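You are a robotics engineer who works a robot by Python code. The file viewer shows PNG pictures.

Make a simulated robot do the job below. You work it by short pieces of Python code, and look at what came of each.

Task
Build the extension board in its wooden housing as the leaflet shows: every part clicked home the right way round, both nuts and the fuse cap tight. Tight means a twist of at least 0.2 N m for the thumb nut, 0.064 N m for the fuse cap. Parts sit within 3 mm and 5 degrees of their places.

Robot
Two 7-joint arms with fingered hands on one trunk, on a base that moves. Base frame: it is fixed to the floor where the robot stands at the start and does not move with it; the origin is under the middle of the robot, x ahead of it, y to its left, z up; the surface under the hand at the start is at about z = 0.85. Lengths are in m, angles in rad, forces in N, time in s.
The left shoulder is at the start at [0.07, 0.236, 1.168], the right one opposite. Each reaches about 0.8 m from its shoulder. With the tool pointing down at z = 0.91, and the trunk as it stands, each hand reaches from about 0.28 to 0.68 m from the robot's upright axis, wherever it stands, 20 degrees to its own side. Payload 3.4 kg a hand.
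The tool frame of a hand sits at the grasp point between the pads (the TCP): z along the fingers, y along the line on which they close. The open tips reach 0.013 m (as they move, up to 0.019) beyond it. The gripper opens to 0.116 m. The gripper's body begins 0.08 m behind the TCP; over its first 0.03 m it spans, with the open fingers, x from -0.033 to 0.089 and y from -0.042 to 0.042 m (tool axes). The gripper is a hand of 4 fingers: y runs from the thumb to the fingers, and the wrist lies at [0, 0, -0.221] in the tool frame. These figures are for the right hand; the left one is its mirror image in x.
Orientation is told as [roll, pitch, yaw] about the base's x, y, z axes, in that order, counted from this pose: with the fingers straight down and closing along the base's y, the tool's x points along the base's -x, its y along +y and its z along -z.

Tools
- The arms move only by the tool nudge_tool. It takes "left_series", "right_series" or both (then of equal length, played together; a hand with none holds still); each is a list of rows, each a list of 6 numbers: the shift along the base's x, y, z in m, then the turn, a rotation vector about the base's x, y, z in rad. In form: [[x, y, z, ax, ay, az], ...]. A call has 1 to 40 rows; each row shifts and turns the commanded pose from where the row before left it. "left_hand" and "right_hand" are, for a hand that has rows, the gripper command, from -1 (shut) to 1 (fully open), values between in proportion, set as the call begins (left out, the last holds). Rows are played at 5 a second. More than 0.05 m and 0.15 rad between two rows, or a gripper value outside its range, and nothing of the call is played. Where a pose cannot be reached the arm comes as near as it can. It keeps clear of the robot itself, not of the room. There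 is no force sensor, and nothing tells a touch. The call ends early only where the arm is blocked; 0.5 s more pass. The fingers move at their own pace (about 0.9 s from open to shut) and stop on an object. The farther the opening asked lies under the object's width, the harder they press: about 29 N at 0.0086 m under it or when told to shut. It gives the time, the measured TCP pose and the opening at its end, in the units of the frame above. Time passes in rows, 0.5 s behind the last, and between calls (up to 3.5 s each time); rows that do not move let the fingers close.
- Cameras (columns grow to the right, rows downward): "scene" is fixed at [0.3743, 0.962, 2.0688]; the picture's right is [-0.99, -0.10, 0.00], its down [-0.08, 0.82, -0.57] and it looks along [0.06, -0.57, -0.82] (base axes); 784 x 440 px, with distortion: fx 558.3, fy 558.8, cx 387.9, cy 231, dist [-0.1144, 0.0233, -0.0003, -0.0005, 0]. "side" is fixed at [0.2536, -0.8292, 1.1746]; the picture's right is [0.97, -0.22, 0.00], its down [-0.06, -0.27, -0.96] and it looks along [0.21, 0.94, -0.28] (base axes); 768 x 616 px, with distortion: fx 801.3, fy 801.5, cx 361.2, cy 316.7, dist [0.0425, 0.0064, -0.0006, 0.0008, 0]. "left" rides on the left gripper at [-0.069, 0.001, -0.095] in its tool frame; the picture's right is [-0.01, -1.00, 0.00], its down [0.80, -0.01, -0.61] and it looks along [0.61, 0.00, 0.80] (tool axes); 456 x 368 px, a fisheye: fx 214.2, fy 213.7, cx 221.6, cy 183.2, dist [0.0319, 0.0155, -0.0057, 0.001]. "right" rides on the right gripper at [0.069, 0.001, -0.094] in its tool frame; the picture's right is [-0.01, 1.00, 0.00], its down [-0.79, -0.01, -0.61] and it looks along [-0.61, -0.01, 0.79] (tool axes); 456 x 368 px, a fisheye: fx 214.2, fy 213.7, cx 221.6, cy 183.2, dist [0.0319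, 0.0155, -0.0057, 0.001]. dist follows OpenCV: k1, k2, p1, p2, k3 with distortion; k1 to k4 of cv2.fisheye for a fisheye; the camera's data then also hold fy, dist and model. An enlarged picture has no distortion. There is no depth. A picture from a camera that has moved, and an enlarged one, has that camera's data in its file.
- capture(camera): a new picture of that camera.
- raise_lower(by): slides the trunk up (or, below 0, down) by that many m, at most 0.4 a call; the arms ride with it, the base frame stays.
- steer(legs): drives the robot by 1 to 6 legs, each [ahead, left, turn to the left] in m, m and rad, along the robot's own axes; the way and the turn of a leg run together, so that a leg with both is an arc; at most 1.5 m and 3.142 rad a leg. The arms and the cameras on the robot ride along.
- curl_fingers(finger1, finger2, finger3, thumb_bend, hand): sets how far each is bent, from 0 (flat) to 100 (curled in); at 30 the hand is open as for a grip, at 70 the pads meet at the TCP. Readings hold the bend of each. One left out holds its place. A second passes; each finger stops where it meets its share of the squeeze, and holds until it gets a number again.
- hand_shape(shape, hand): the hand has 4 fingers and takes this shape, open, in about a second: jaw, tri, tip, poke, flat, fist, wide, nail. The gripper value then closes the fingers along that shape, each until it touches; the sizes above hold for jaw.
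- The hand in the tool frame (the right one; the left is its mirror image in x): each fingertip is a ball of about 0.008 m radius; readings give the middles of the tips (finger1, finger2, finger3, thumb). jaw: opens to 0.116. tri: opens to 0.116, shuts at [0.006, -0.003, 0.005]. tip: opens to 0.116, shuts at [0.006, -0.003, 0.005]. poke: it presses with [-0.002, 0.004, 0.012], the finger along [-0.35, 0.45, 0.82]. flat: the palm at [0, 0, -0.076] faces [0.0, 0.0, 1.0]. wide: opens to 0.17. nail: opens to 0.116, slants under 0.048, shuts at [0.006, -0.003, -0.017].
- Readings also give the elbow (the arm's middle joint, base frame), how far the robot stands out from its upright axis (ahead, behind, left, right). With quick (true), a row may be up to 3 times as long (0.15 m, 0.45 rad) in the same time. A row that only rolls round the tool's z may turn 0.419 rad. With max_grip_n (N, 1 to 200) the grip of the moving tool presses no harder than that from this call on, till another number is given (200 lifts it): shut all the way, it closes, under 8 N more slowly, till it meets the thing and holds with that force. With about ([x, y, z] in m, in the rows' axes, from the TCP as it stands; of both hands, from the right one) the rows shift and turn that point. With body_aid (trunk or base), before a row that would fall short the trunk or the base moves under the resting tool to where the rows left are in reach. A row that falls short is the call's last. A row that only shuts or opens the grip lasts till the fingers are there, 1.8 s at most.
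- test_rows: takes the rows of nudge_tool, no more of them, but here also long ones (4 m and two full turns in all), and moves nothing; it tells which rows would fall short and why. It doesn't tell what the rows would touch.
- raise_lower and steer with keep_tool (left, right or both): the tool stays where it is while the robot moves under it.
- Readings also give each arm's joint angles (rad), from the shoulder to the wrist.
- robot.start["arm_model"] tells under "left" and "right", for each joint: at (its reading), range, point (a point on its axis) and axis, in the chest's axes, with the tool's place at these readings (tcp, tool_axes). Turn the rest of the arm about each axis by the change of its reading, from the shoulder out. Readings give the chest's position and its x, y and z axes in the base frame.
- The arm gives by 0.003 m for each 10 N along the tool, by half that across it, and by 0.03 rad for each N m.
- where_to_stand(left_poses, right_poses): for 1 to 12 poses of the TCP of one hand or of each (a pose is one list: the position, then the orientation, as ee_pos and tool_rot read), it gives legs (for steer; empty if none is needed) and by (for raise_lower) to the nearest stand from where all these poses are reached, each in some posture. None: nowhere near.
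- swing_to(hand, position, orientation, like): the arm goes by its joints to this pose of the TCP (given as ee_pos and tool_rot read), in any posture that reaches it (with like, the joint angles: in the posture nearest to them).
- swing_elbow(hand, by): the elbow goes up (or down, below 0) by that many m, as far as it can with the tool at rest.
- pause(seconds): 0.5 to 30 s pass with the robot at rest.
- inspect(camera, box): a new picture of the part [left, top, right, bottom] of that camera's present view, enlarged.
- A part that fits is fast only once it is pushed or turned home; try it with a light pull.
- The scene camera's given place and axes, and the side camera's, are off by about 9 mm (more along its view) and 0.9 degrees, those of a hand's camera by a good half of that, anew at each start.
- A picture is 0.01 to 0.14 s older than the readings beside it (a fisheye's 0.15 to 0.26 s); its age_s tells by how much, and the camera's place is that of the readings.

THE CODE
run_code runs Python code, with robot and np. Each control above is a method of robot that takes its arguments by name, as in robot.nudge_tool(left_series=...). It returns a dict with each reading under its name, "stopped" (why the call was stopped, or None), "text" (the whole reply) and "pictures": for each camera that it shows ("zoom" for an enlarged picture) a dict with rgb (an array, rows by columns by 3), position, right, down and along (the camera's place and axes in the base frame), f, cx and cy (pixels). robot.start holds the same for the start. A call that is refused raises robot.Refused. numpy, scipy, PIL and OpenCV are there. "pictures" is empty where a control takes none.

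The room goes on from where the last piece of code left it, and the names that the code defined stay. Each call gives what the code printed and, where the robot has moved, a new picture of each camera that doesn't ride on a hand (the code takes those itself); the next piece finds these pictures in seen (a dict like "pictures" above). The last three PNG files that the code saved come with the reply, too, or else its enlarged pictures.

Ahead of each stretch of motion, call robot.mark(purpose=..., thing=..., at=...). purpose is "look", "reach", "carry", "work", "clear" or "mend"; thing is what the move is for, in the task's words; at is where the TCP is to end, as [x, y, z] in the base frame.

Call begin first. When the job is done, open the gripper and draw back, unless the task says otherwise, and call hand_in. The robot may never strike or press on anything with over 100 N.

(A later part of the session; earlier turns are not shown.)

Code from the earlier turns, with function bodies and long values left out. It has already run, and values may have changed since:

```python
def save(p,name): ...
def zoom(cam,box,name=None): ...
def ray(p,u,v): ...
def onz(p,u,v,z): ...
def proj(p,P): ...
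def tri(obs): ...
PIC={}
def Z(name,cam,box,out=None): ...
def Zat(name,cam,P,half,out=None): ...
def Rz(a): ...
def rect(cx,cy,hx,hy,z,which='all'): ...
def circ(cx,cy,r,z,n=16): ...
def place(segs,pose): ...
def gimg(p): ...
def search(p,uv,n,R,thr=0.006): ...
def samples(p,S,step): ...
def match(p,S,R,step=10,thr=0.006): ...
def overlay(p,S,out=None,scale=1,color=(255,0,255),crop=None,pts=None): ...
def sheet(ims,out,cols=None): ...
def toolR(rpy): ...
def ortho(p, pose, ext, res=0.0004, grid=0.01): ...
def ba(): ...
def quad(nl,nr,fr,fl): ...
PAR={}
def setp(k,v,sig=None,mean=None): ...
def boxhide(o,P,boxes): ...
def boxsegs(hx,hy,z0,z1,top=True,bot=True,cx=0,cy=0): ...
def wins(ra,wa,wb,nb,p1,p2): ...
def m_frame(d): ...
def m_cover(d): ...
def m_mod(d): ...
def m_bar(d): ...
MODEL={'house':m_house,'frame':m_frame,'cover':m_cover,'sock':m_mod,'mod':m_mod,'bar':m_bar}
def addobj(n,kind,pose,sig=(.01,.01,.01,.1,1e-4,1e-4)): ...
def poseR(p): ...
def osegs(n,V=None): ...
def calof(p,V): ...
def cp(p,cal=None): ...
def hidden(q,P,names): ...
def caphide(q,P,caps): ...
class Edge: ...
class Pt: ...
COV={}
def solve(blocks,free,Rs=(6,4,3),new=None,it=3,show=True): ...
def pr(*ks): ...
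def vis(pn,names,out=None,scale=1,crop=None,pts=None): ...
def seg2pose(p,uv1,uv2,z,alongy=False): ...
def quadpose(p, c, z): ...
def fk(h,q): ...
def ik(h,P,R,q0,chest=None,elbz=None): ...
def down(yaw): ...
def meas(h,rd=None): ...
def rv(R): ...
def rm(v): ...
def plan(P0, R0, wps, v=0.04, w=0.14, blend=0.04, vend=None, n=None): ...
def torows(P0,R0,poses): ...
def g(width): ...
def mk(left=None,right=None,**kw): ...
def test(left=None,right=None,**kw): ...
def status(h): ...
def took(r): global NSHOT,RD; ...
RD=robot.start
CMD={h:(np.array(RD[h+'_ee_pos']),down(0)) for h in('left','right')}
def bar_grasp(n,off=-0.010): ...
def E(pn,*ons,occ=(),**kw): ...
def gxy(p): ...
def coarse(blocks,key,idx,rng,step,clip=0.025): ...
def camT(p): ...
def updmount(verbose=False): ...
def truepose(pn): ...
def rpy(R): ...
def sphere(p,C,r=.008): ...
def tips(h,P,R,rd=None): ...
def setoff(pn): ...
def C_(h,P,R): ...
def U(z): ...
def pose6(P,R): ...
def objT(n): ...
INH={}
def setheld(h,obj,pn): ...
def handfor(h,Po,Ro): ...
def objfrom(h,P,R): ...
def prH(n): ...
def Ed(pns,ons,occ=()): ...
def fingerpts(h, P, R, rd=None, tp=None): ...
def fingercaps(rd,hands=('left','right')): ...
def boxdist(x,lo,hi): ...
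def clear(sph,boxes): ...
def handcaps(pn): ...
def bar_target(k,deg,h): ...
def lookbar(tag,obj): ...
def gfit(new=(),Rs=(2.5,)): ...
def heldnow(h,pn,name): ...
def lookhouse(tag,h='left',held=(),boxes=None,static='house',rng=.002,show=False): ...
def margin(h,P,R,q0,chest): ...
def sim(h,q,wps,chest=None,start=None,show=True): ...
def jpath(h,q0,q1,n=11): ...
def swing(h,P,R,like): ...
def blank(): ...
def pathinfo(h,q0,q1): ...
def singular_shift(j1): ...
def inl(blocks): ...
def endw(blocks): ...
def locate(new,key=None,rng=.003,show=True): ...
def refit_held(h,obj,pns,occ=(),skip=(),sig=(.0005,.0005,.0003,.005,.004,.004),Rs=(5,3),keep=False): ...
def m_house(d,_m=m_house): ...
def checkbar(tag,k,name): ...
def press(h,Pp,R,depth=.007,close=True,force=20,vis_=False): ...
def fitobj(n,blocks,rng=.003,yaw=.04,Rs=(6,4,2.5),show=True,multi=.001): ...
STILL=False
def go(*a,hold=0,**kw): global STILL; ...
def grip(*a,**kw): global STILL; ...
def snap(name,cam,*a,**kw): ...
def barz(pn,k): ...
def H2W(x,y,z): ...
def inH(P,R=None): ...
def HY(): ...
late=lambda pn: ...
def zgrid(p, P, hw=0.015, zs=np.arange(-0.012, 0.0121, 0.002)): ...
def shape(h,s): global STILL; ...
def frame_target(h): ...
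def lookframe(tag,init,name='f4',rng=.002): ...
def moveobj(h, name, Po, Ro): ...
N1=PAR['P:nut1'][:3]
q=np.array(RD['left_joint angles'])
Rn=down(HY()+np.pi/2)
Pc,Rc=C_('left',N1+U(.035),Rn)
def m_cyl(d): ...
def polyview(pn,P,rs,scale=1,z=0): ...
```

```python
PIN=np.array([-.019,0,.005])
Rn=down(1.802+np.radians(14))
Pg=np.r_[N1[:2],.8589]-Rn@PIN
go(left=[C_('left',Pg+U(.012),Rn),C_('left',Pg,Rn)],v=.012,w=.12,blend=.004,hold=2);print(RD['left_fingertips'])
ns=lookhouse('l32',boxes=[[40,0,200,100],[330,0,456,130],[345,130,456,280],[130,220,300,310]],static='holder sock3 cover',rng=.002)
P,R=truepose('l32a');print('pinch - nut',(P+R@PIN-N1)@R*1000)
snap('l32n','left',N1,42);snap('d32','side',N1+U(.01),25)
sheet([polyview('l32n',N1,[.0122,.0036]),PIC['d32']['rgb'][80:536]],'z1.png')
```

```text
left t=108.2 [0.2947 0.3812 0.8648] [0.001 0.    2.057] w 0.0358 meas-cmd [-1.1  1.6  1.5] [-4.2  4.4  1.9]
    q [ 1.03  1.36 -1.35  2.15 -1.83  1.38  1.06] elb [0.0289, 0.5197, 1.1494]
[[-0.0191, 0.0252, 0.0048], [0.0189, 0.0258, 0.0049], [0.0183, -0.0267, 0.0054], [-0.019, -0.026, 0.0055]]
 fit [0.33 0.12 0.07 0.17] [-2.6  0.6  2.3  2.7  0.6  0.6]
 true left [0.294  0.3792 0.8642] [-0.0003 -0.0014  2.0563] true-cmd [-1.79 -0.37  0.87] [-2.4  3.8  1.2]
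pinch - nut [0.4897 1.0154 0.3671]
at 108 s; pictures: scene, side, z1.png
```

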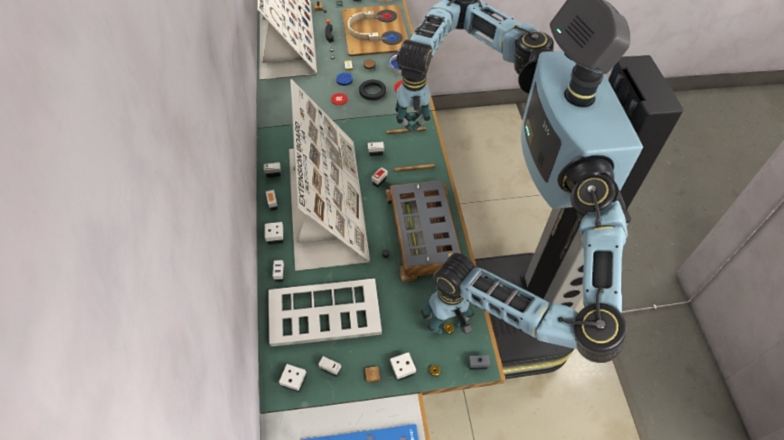

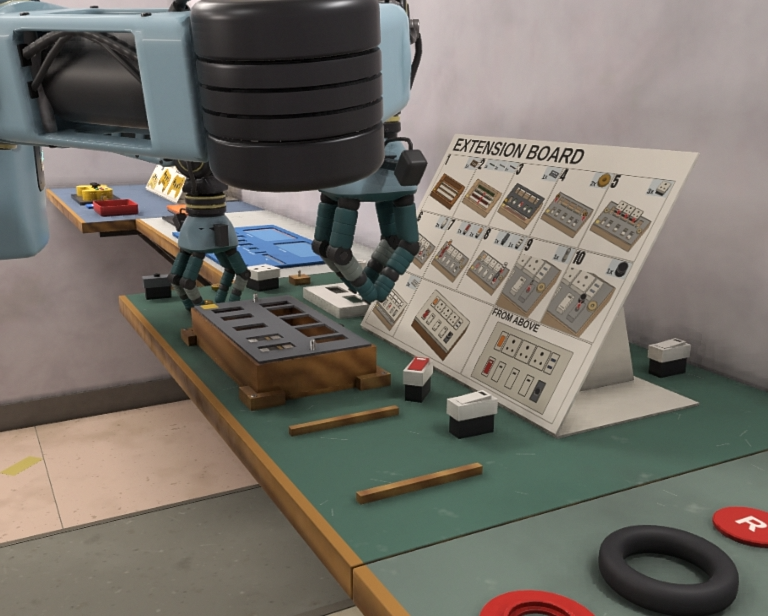

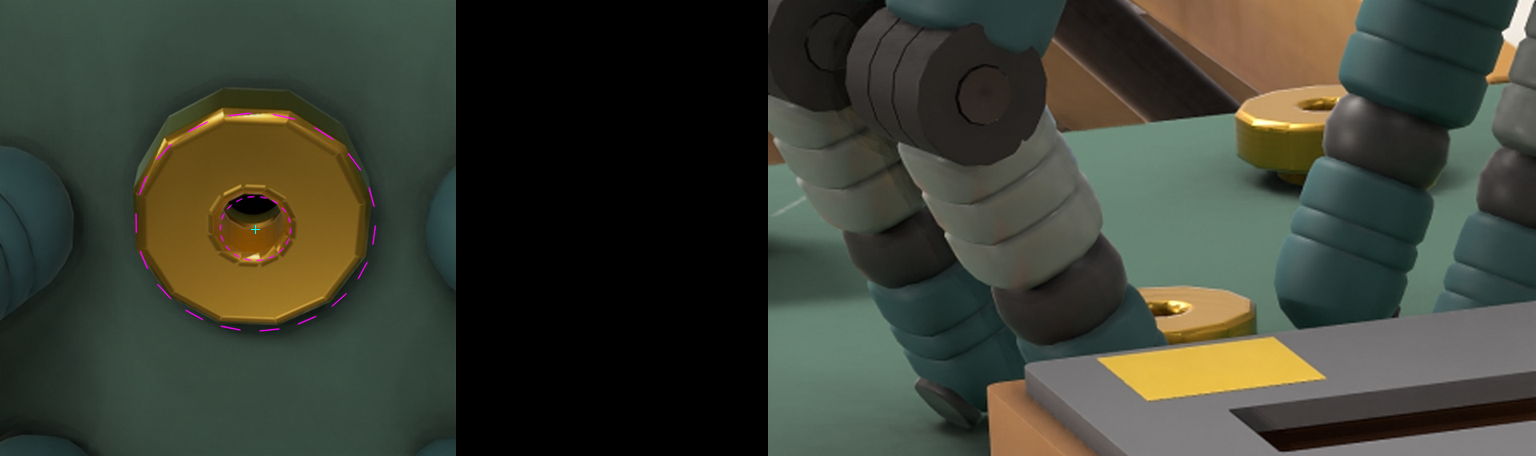

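```python
grip('left',-1,force=10);print(RD['left_fingertips'])
robot.mark(purpose='carry',thing='thumb nut',at=H2W(.014,.115,.02).tolist())
go(left=[(CMD['left'][0]+U(.012),None),(CMD['left'][0]+U(.065),None)],v=.015,hold=1);print(RD['left_fingertips'])
snap('l33n','left',box=PIC['l32n'].get('box',[178,112,262,196]));snap('d33','side',N1+U(.065),25)
sheet([PIC['l33n']['rgb'],PIC['d33']['rgb'][80:536]],'z1.png')
```

```text
left t=109.7 [0.2949 0.3814 0.8651] [0.    0.    2.057] w 0.0131 meas-cmd [-0.9  1.8  1.8] [-3.8  3.5  1.9]
[[-0.0191, 0.0197, 0.0044], [0.0187, 0.0077, 0.005], [0.0193, -0.0059, 0.0051], [-0.0189, -0.0185, 0.0047]]
  left t=111.6 [0.2931 0.3809 0.9286] [0.    0.    2.056] w 0.0125 meas-cmd [-2.7  1.3  0.3] [-3.8  3.5  0.9]
    q [ 1.13  1.4  -1.24  2.21 -1.69  1.53  1.05] elb [0.0212, 0.5215, 1.1664]
[[-0.0195, 0.0185, 0.0042], [0.0187, 0.0055, 0.0047], [0.0199, -0.0053, 0.0047], [-0.0192, -0.016, 0.0039]]
at 112 s; pictures: scene, side, z1.png
```

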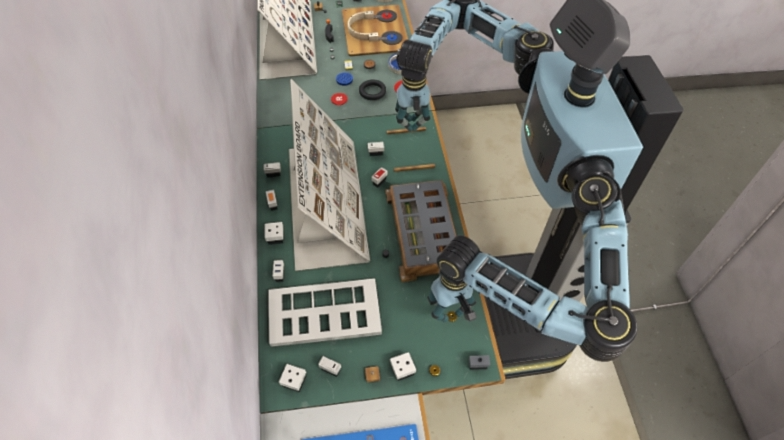

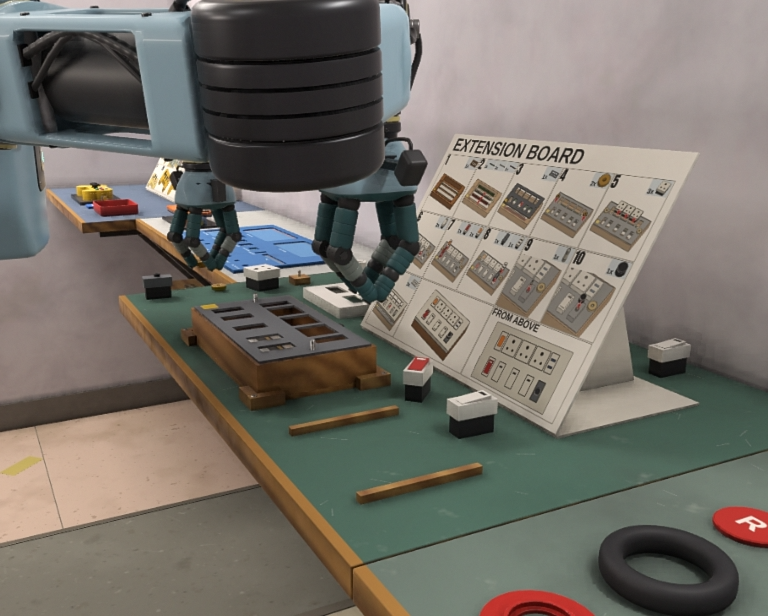

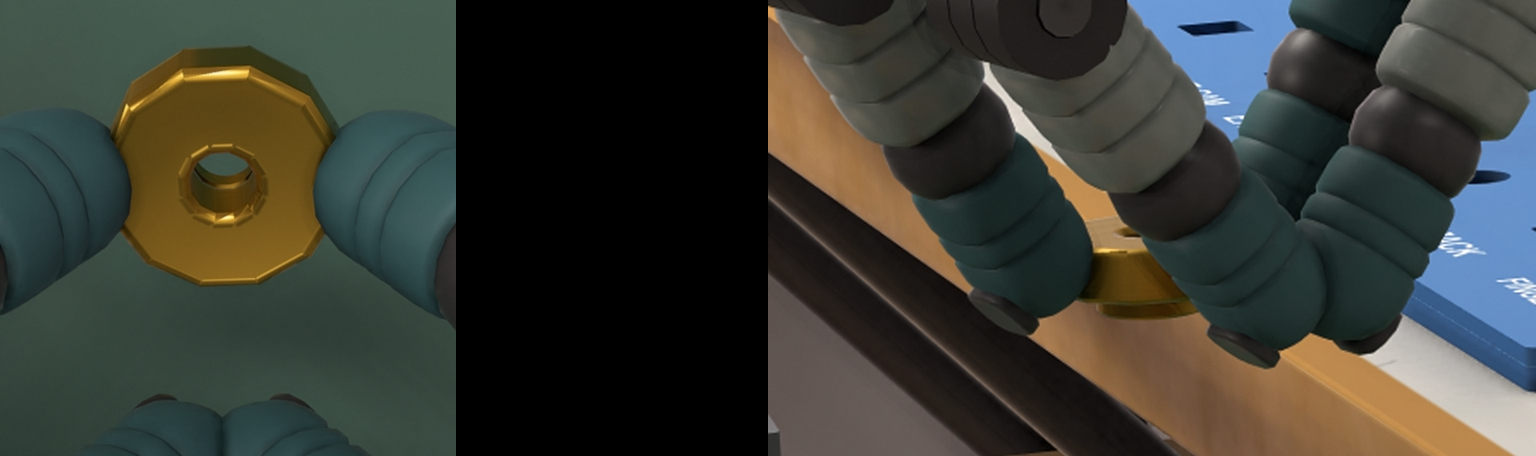

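```python
def m_nut(d):
    R0,R1,bv,h,r1,r2,hb=d
    s=circ(0,0,R1,0,12)+circ(0,0,R0,-bv,12)+circ(0,0,R0,-h,12)+circ(0,0,r1,0,12)+circ(0,0,r2,-hb,12)
    return s,[]
MODEL['nut']=m_nut;setp('D:nut',[.012,.0113,.0007,.0063,.0044,.0036,.0098],[3e-4]*7)
class NutEdge(Edge):
    def rematch(s,R):
        Edge.rematch(s,R);i,t,uv,n=s.m
        if len(i)==0: return
        S=osegs(s.on);P=S[i,0]+(S[i,1]-S[i,0])*t[:,None];c,Rn_=objT(s.on);o=cp(PIC[s.pn])['position']
        rad=(P-c)@Rn_;v=(o-P)@Rn_;face=(rad[:,:2]*v[:,:2]).sum(1);grp=i//12
        # lower outer edge: near side only; hole's bottom edge: far side, seen through the hole
        top=rad+v*(-rad[:,2:3]/v[:,2:3]);thru=np.hypot(top[:,0],top[:,1])<.0033
        ok=np.where(grp==2,face>0,np.where(grp==4,thru,np.where(grp==1,True,True)));s.m=(i[ok],t[ok],uv[ok],n[ok])
addobj('n0','nut',np.r_[N1,1.802+np.radians(-1)],(.001,.001,.0003,.1,1e-4,1e-4))
nb=[NutEdge('l31n','n0'),NutEdge('l32n','n0')]
for b in nb: handcaps(b.pn)
solve(nb[:1],['P:n0','D:nut'],Rs=(5,3,2.5));pr('D:nut','P:n0')
addobj('n1','nut',PAR['P:n0'].copy(),(.001,.001,.0003,.1,1e-4,1e-4));solve([NutEdge('l32n','n1')],['P:n1'],Rs=(8,5,3));setheld('left','n1','l32n')
def fitnut(pns,name='nh',sig=(.001,.001,.0004,.1,.15,.15),h='left'):
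    pns=pns.split();addobj(name,'nut',pose6(*objfrom(h,*truepose(pns[0]))),sig);nb=[NutEdge(p,name) for p in pns]
    fitobj(name,nb,rng=.0015,yaw=.1,multi=.0005);setheld(h,name,pns[0]);print(' tilt',np.round(np.array(PAR['P:'+name][4:6])*1000),COV['P:'+name]*1000)
fitnut('l33n')
sheet([overlay(PIC['l31n'],list(osegs('n0'))[::2]),overlay(PIC['l32n'],list(osegs('n1'))[::2]),overlay(PIC['l33n'],list(osegs('nh'))[::2])],'z1.png')
```

```text
l31n/n0 n182 0.54
D:nut [12.1 11.4  1.1  6.3  4.4  3.7  9.7] +- [0.03 0.03 0.07 0.11 0.04 0.16 0.27]
P:n0 [ 285.8  397.   859.6 1757.6   -0.     0. ] +- [0.04 0.15 0.29 9.24 0.1  0.1 ]
l32n/n1 n173 0.70
 in hand [-19.76  -0.95   4.78] [  0.1   1.4 298.5]
l33n/nh n144 0.56
 in hand [-20.23  -0.1    4.  ] [ 13.3   2.7 217.3]
 tilt [-12.   3.] [0.0371 0.0649 0.1635 9.9581 6.7263 4.9166]
at 112 s; pictures: z1.png
```

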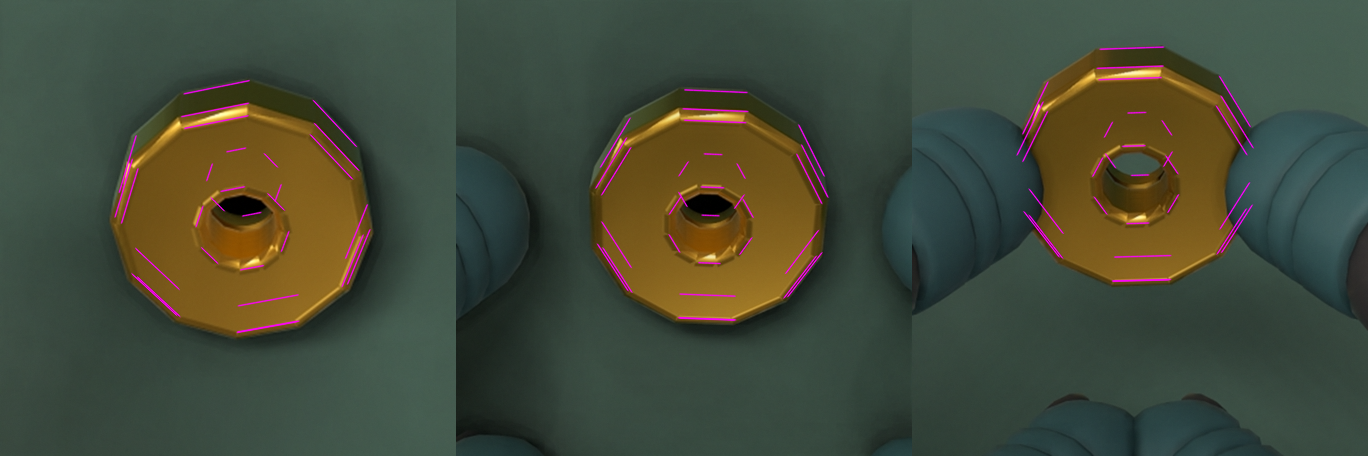

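```python
STUD={'L':(.014,.115),'R':(0,-.115)}
def nut_hand(stud,ztop,yaw,h='left'):
    R=down(yaw);return H2W(*STUD[stud],ztop)-R@INH[h][0],R
Y0=HY()+np.pi+.05
P,R=nut_hand('L',.029,Y0);Pc,Rc=C_('left',P,R)
w=[(np.r_[Pc[:2],.94],Rc,1),(Pc,None)]
r=test(left=w,blend=.01,w=.145)
if 'every row' in r['text']:
    go(left=w,blend=.01,w=.145,hold=2);print(RD['left joints allow a turn about the tool\'s z of'])
    snap('l34','left',out='z1.png');snap('d34','side',H2W(*STUD['L'],.018),25,'z2.png')
```

```text
12 rows: every row is in reach
left fingertips at the last pose, as now bent (base frame): [[0.356, 0.221, 0.923], [0.389, 0.243, 0.923], [0.386, 0.254, 0.923], [0.346, 0.253, 0.923]]
  left t=115.4 [0.3695 0.2445 0.9276] [ 0.     0.006 -2.854] w 0.0125 meas-cmd [-1.1  3.   1. ] [-0.7 -1.9  0.1]
    q [ 1.25  0.83 -1.34  2.04 -1.78  1.65  2.79] elb [0.1617, 0.4705, 1.1271]
[5.76, -0.175]
at 115 s; pictures: scene, side, z1.png, z2.png
```

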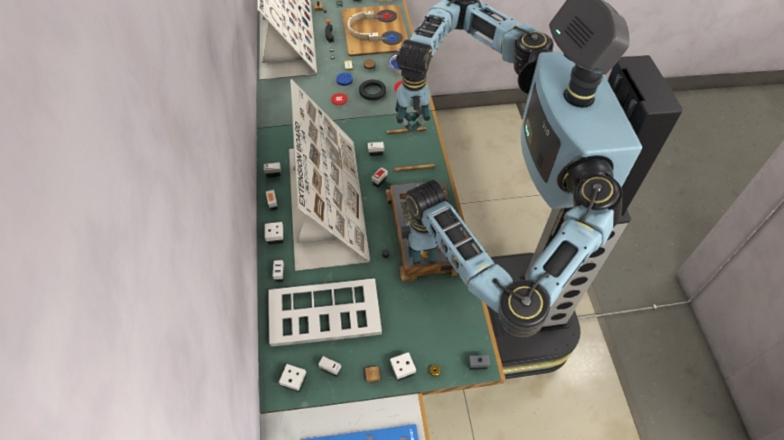

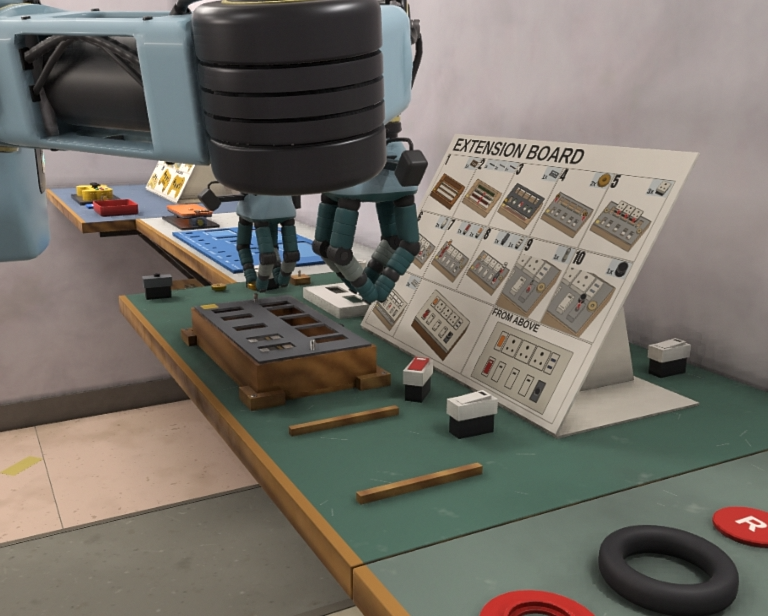

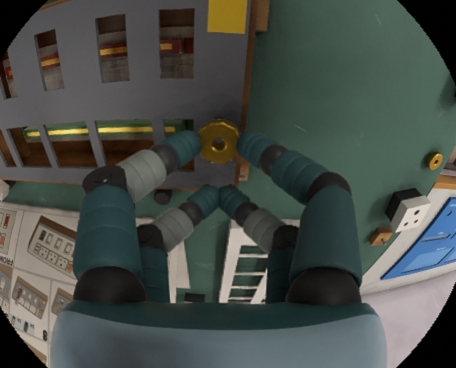

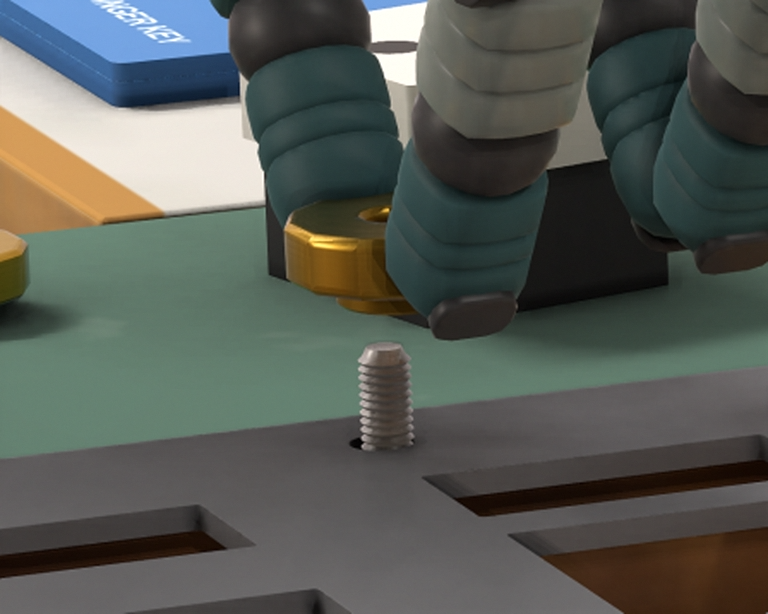

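```python
FB=[[130,0,280,100],[40,0,170,120],[60,90,200,200]]
ns=lookhouse('l34',boxes=FB,static='f5',rng=.003)
snap('l34n','left',box=[178,102,262,186]);fitnut('l34n');prH('nh')
def studsegs(s): 
    c=H2W(*STUD[s],0);return circ(c[0],c[1],.003,c[2]+.003,12)+circ(c[0],c[1],.002,c[2]+.014,12)
sheet([vis('l34a',['f5']),overlay(PIC['l34n'],list(osegs('nh'))[::2]+studsegs('L')),overlay(PIC['d34'],list(osegs('nh'))[::2]+studsegs('L'),crop=(156,80,612,536))],'z1.png')
```

```text
fit [0.53 0.15 0.62] [-2.5 -1.3  0.1 -0.1  0.1  0.6]
 true left [0.3706 0.2416 0.9276] [-0.0007  0.0079 -2.8539] true-cmd [-0.04  0.12  1.07] [ 0.5 -3.6  0.1]
l34n/nh n134 0.37
 in hand [-20.57   0.01   3.72] [ -4.9  13.1 207.4]
 tilt [ 3. 21.] [0.0697 0.0283 0.1651 9.6395 6.8557 5.2403]
  nh in housing frame mm [ 15.52 114.98  29.31] rot mrad [   2.6   20.7 2983.1] +- [0.07 0.03 0.17 9.64 6.86 5.24]
at 115 s; pictures: z1.png
```

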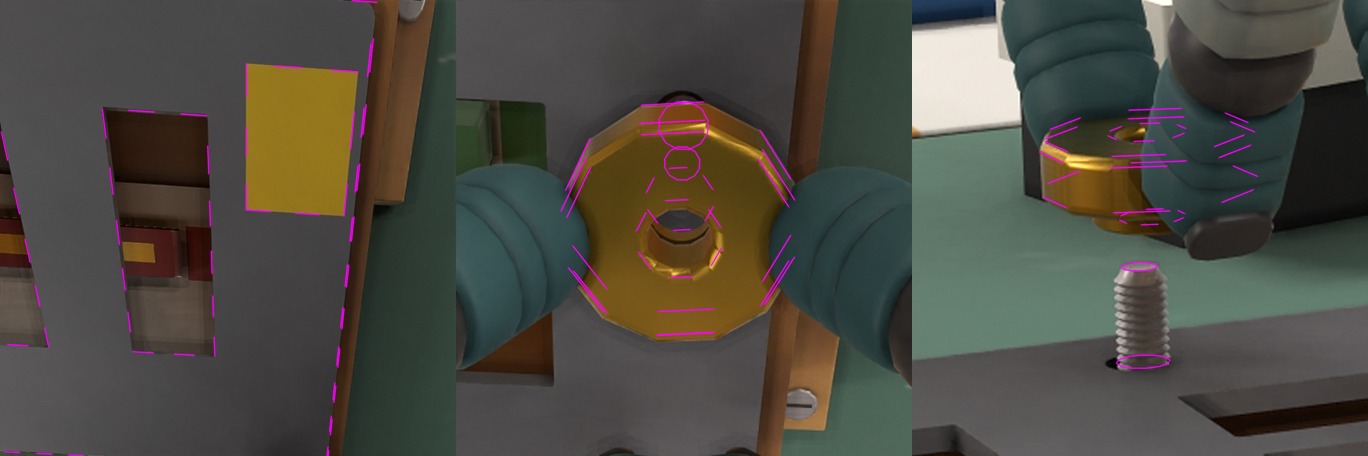

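```python
def shiftH(h,d): return (CMD[h][0]+Rz(HY())@np.array(d),None)
go(left=[shiftH('left',[-.0016,0,-.003]),shiftH('left',[-.0016,0,-.009])],v=.002,blend=0,hold=2)
ns=lookhouse('l35',boxes=FB,static='f5',rng=.002)
snap('l35n','left',box=[178,102,262,186]);fitnut('l35n');prH('nh');snap('d35','side',H2W(*STUD['L'],.018),25)
sheet([overlay(PIC['l35n'],list(osegs('nh'))[::2]),overlay(PIC['d35'],list(osegs('nh'))[::2]+studsegs('L'),crop=(156,80,612,536))],'z1.png')
```

```text
left t=117.2 [0.3676 0.2416 0.917 ] [ 0.     0.006 -2.854] w 0.0125 meas-cmd [-1.5  0.5 -0.6] [-0.7 -1.9  0.1]
    q [ 1.23  0.84 -1.35  2.04 -1.8   1.64  2.8 ] elb [0.1609, 0.4683, 1.1265]
 fit [0.55 0.18 0.65] [-1.1 -0.2  0.6 -1.1 -0.4 -0.8]
 true left [0.3689 0.2415 0.919 ] [ 0.      0.0088 -2.8541] true-cmd [-0.15  0.38  1.47] [ 0.1 -4.6 -0.1]
l35n/nh n137 0.57
 in hand [-20.61   0.     3.51] [ -8.3  -6.2 204.1]
 tilt [6. 2.] [ 0.0711  0.029   0.168  10.1585  6.8821  5.3965]
  nh in housing frame mm [ 13.83 115.26  20.9 ] rot mrad [   6.5    2.4 2986.2] +- [ 0.07  0.03  0.17 10.16  6.88  5.4 ]
at 117 s; pictures: scene, side, z1.png
```

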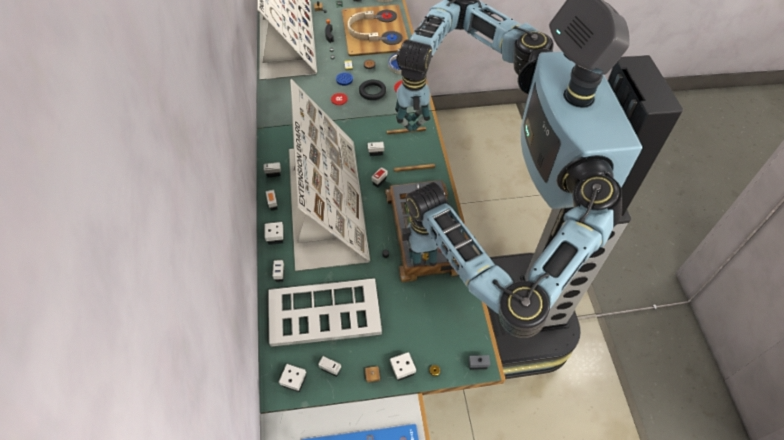

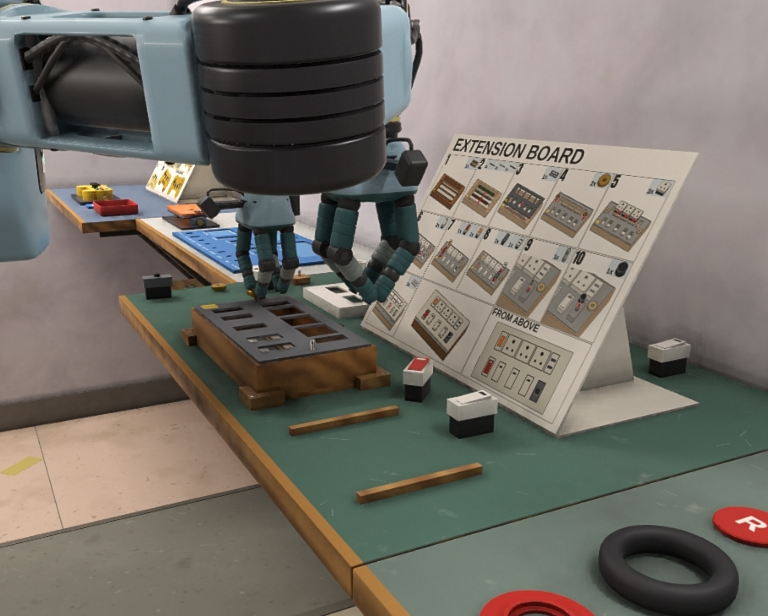

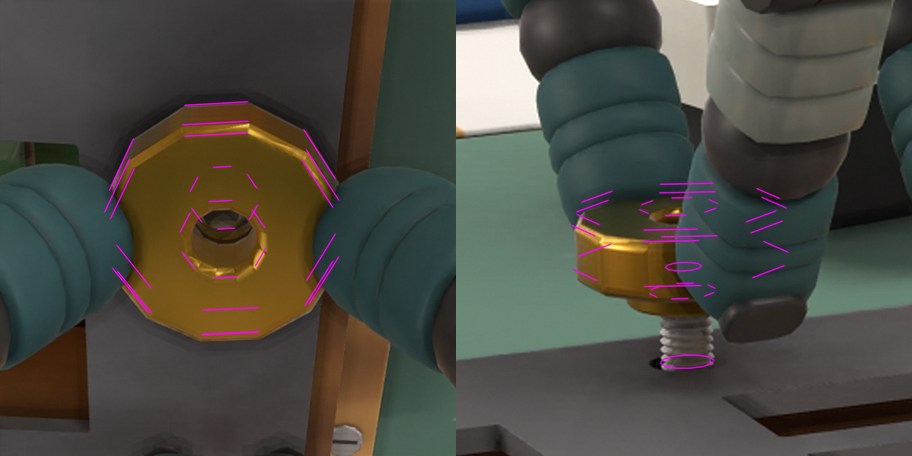

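```python
go(left=[shiftH('left',[0,-.0002,-.005])],v=.002,hold=2)
def nutlook(tag,s='L'):
    snap(tag+'n','left',box=[178,102,262,186]);snap(tag+'d','side',H2W(*STUD[s],.012),22)
    sheet([PIC[tag+'n']['rgb'],overlay(PIC[tag+'d'],zgrid(PIC[tag+'d'],H2W(*STUD[s],0),.016,np.arange(.003,.0231,.002)),crop=(116,80,652,536))],'z1.png')
ns=lookhouse('l36',boxes=FB,static='f5',rng=.002);print(inH(truepose('l36a')[0]))
nutlook('l36')
```

```text
left t=118.7 [0.3681 0.2431 0.9147] [-0.001  0.007 -2.854] w 0.0125 meas-cmd [-1.   2.2  2.1] [ 0.6 -2.6  0.1]
    q [ 1.23  0.84 -1.35  2.03 -1.8   1.63  2.79] elb [0.1627, 0.4715, 1.1257]
 fit [0.55 0.24 0.58] [-1.3  1.   0.1  0.3 -1.2 -0.1]
 true left [0.3686 0.2413 0.9152] [ 0.0008  0.0085 -2.8538] true-cmd [-0.56  0.38  2.67] [-0.7 -4.5  0.2]
[0.034  0.1162 0.0208]
at 119 s; pictures: scene, side, z1.png
```

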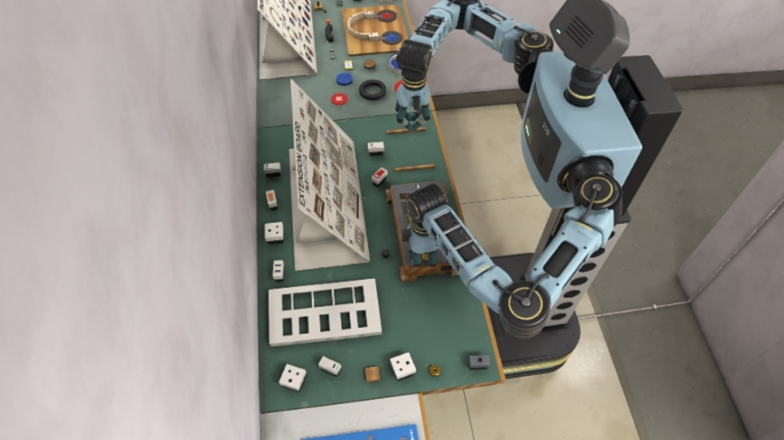

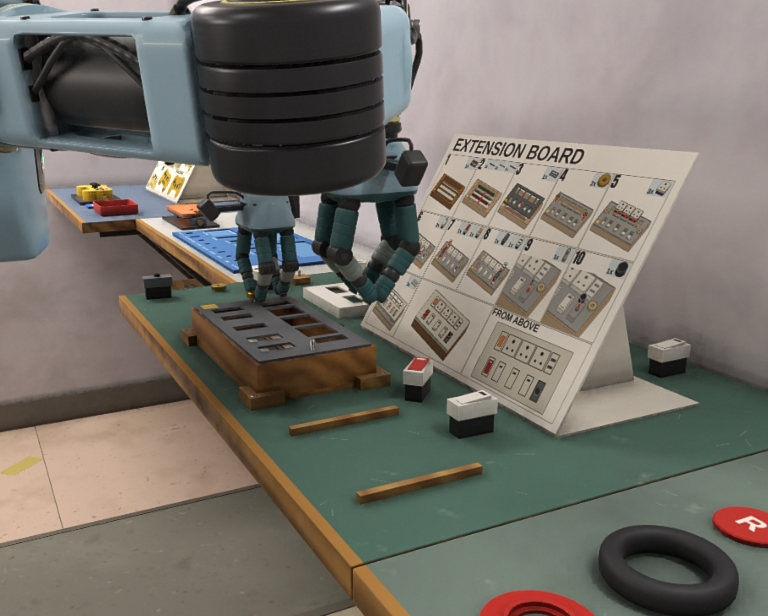

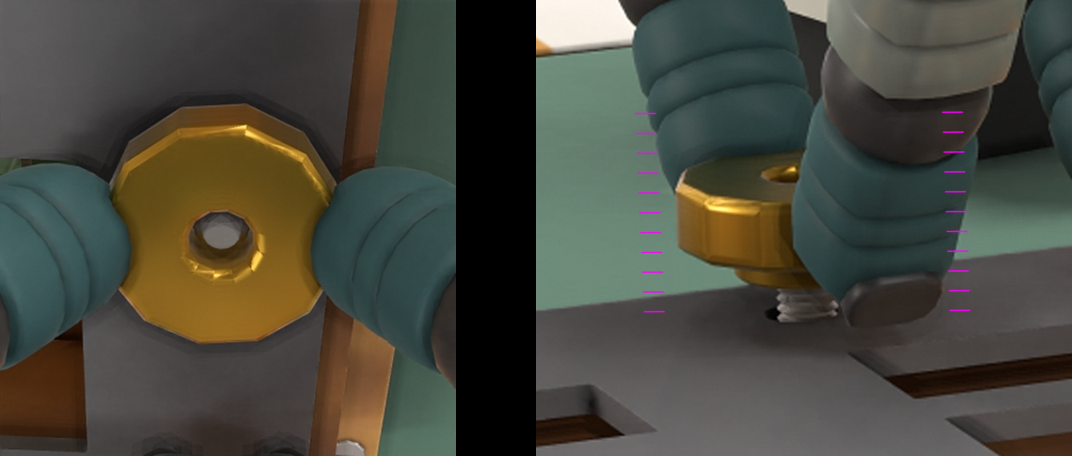

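```python
def turn(h,ang,dz,axis=None,step=.3,hold=2,**kw):
    # turn about the vertical through the held part (axis: tool-frame offset), ang<0 = clockwise seen from above
    global STILL
    P0,R0=CMD[h];ab=R0@(INH[h][0] if axis is None else axis)
    n=int(np.ceil(abs(ang)/step-1e-9));wt=np.ones(n+(1 if n>2 else 0))
    if n>2: wt[0]=wt[-1]=.5
    wt/=wt.sum();rows=[[0,0,float(dz*w),0,0,float(ang*w)] for w in wt]+[[0.]*6]*hold
    r=robot.nudge_tool(**{h+'_series':rows},about=[float(x) for x in ab],**kw);took(r);STILL=hold>=2
    CMD[h]=(P0+ab-Rz(ang)@ab+U(dz),Rz(ang)@R0);status(h);print('    q',np.round(r[h+'_joint angles'],2),r[h+'_fingertips'])
    if r.get('stopped') or [k for k in r if 'out of reach' in k]: print(r['text']);CMD[h]=meas(h);raise RuntimeError('stopped')
robot.mark(purpose='work',thing='thumb nut',at=meas('left')[0].tolist())
AX=np.array([-.0203,0,.004])
turn('left',-np.pi/2,-.0003,AX)
ns=lookhouse('l37',boxes=[[130,0,280,100],[260,0,400,120],[130,190,300,300]],static='f5',rng=.002);P,R=truepose('l37a');print(inH(P+R@AX))
nutlook('l37')
```

```text
Traceback (most recent call last):
  File "code90", line 13, in <module>
    turn('left',-np.pi/2,-.0003,AX)
    ~~~~^^^^^^^^^^^^^^^^^^^^^^^^^^^
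  File "code90", line 8, in turn
    r=robot.nudge_tool(**{h+'_series':rows},about=[float(x) for x in ab],**kw);took(r);STILL=hold>=2
Refused: row 2 steps farther than a row can; nothing moved
at 119 s; pictures: scene, side
```

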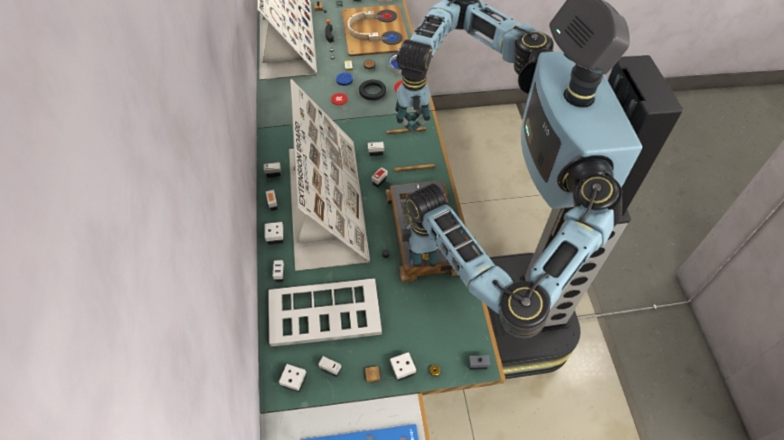

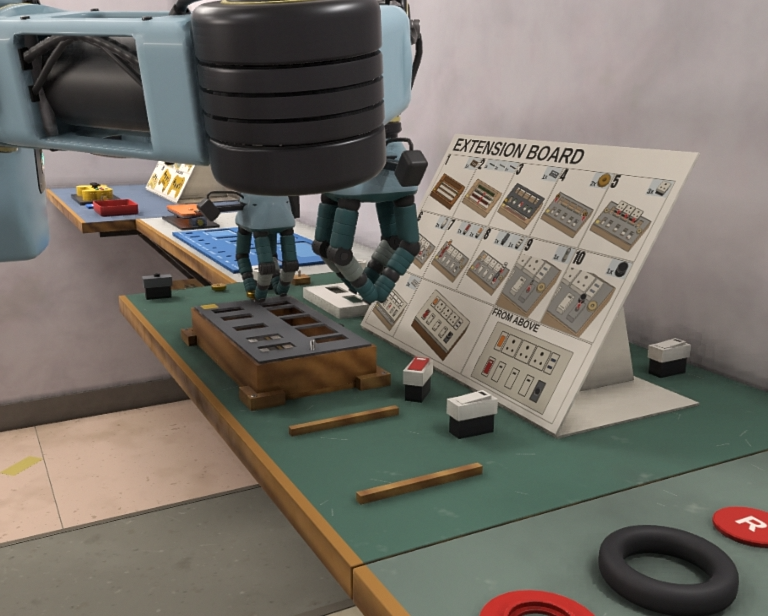

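```python
turn.__defaults__=(None,.148,2)
turn('left',-np.pi/2,-.0003,AX)
ns=lookhouse('l37',boxes=[[130,0,280,100],[260,0,400,120],[130,190,300,300]],static='f5',rng=.002);P,R=truepose('l37a');print(inH(P+R@AX))
nutlook('l37')
```

```text
left t=121.9 [0.3543 0.2185 0.9146] [0.001 0.006 1.859] w 0.0131 meas-cmd [-1.1  2.8  2.3] [-2.2  1.6  0.7]
    q [ 1.31  0.8  -1.45  2.08 -1.76  1.6   1.32] [[-0.0193, 0.0177, 0.0043], [0.0187, 0.0055, 0.0047], [0.0199, -0.0053, 0.0047], [-0.0189, -0.0172, 0.0035]]
 fit [0.39 0.72 0.2 ] [-2.7  1.3  1.  -0.2 -0.3  0. ]
 true left [0.3547 0.216  0.915 ] [0.0031 0.0058 1.8574] true-cmd [-0.72  0.28  2.71] [-2.6  3.7 -0.9]
[0.0135 0.1151 0.0164]
at 122 s; pictures: scene, side, z1.png
```

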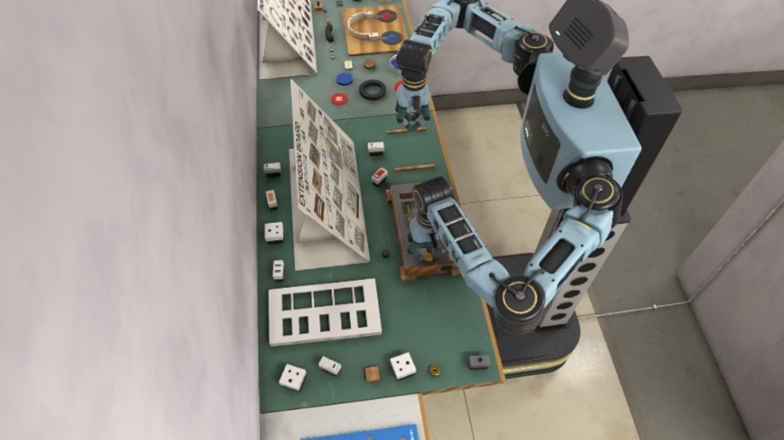

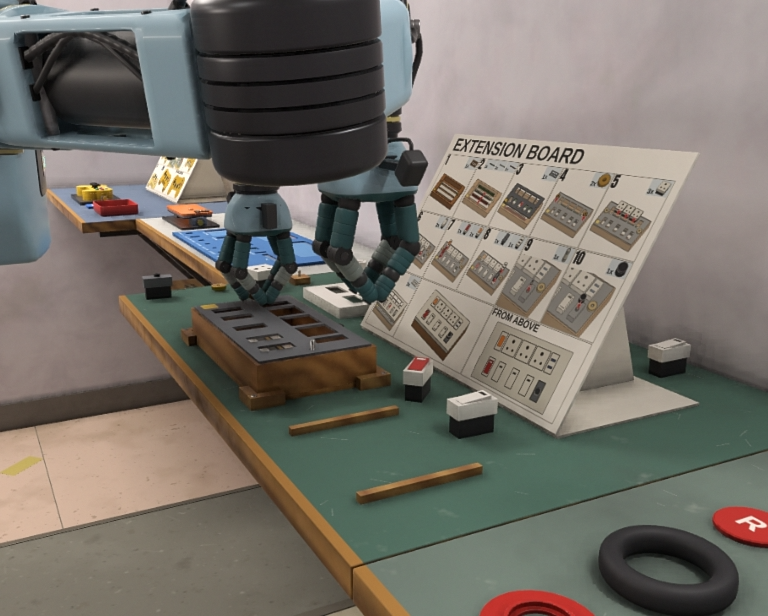

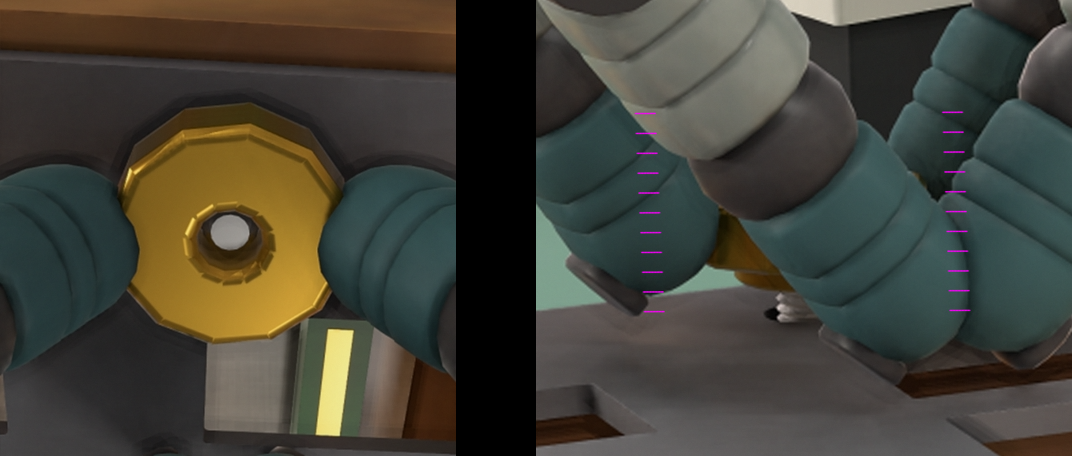

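```python
turn('left',-4.1,-.0002,AX,max_grip_n=22,left_hand=-1)
ns=lookhouse('l38',boxes=[[130,0,280,100],[260,0,400,120],[130,190,300,300],[40,0,170,120]],static='f5',rng=.002);P,R=truepose('l38a');print(inH(P+R@AX))
nutlook('l38')
```

```text
left t=128.2 [0.36   0.2527 0.9133] [ 0.     0.001 -2.247] w 0.0129 meas-cmd [-2.3  1.7  1.2] [-3.3  1.2 -5.3]
    q [ 1.46  0.89 -1.6   2.06 -1.69  1.5  -2.88] [[-0.0193, 0.0177, 0.0043], [0.0187, 0.0055, 0.0047], [0.0188, -0.0037, 0.0036], [-0.0178, -0.016, 0.0042]]
 fit [0.73 0.12 0.08 0.4 ] [-2.1  0.5  0.2 -1.2  3.9 -2.9]
 true left [0.3625 0.2516 0.9139] [-0.0023  0.0024 -2.24  ] true-cmd [0.21 0.52 1.83] [-0.9  2.1  1.7]
[0.0145 0.1151 0.0154]
at 128 s; pictures: scene, side, z1.png
```

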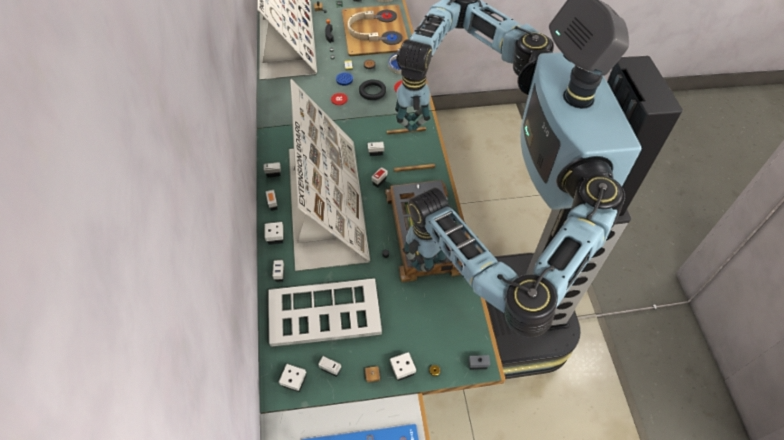

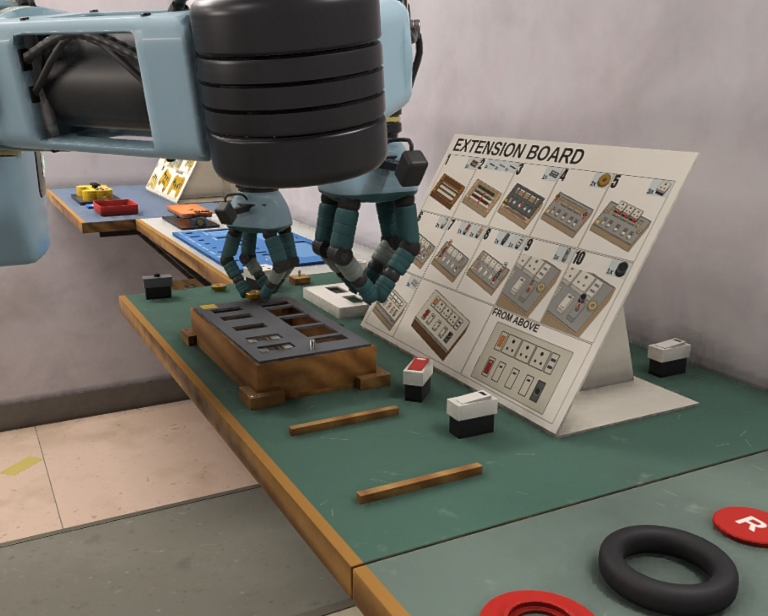

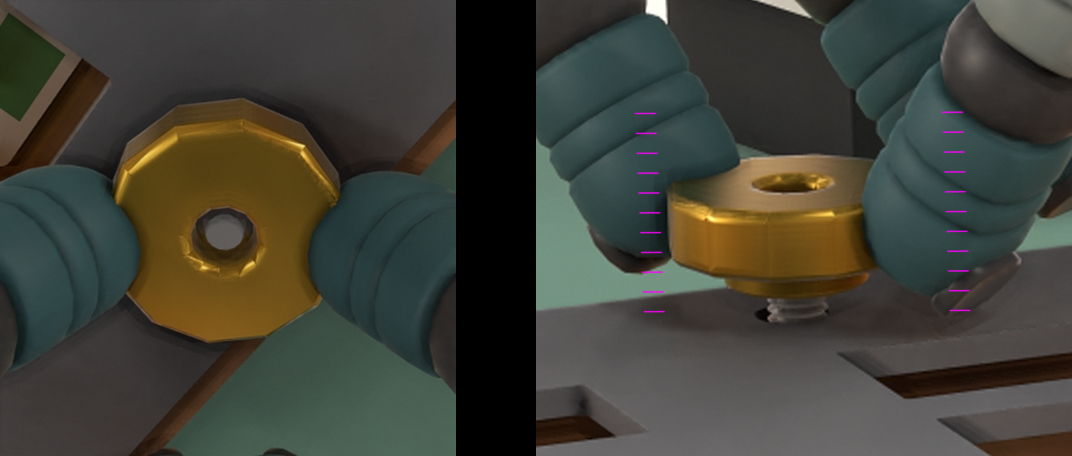

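```python
def turn(h,ang,dz,axis,step=.148,hold=0,pre=0,gv=None,force=None,verbose=True):
    global STILL
    P0,R0=CMD[h];ab=R0@axis
    n=int(np.ceil(abs(ang)/step-1e-9));wt=np.ones(n+(1 if n>2 else 0))
    if n>2: wt[0]=wt[-1]=.5
    wt/=wt.sum();rows=[[0.]*6]*pre+[[0,0,float(dz*w),0,0,float(ang*w)] for w in wt]+[[0.]*6]*hold
    a={h+'_series':rows,'about':[float(x) for x in ab]}
    if step>.15: a['quick']=True
    if gv is not None: a[h+'_hand']=gv
    if force is not None: a['max_grip_n']=force
    r=robot.nudge_tool(**a);took(r);STILL=hold>=2
    CMD[h]=(P0+ab-Rz(ang)@ab+U(dz),Rz(ang)@R0);status(h)
    if verbose: print('    q',np.round(r[h+'_joint angles'],2),r[h+'_fingertips'])
    if r.get('stopped') or [k for k in r if 'out of reach' in k]: print(r['text']);CMD[h]=meas(h);raise RuntimeError('stopped')
turn('left',5.65,-.0003,AX,step=.36,pre=2,gv=g(.036))
snap('a1','left',box=[178,102,262,186])
turn('left',-5.65,-.0007,AX,step=.25,pre=3,hold=1,gv=-1,force=22)
nutlook('l39');save(PIC['a1'],'z2.png')
```

```text
left t=133.5 [0.368  0.2436 0.9122] [ 0.     0.005 -2.875] w 0.0347 meas-cmd [-1.2  3.1  0.4] [-1.  -0.9 -0.1]
    q [ 1.24  0.84 -1.37  2.03 -1.8   1.62  2.77] [[-0.0197, 0.0265, 0.0037], [0.019, 0.0244, 0.0042], [0.0193, -0.0251, 0.0055], [-0.0179, -0.0264, 0.0046]]
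  left t=140.1 [0.3602 0.2528 0.9117] [-0.001  0.001 -2.237] w 0.0155 meas-cmd [-2.1  1.8  0.6] [-2.7  1.9  4.7]
    q [ 1.44  0.9  -1.6   2.06 -1.71  1.49 -2.87] [[-0.0195, 0.0179, 0.0042], [0.0194, 0.0071, 0.0014], [0.019, -0.0023, 0.0013], [-0.018, -0.0162, 0.0035]]
at 140 s; pictures: scene, side, z1.png, z2.png
```

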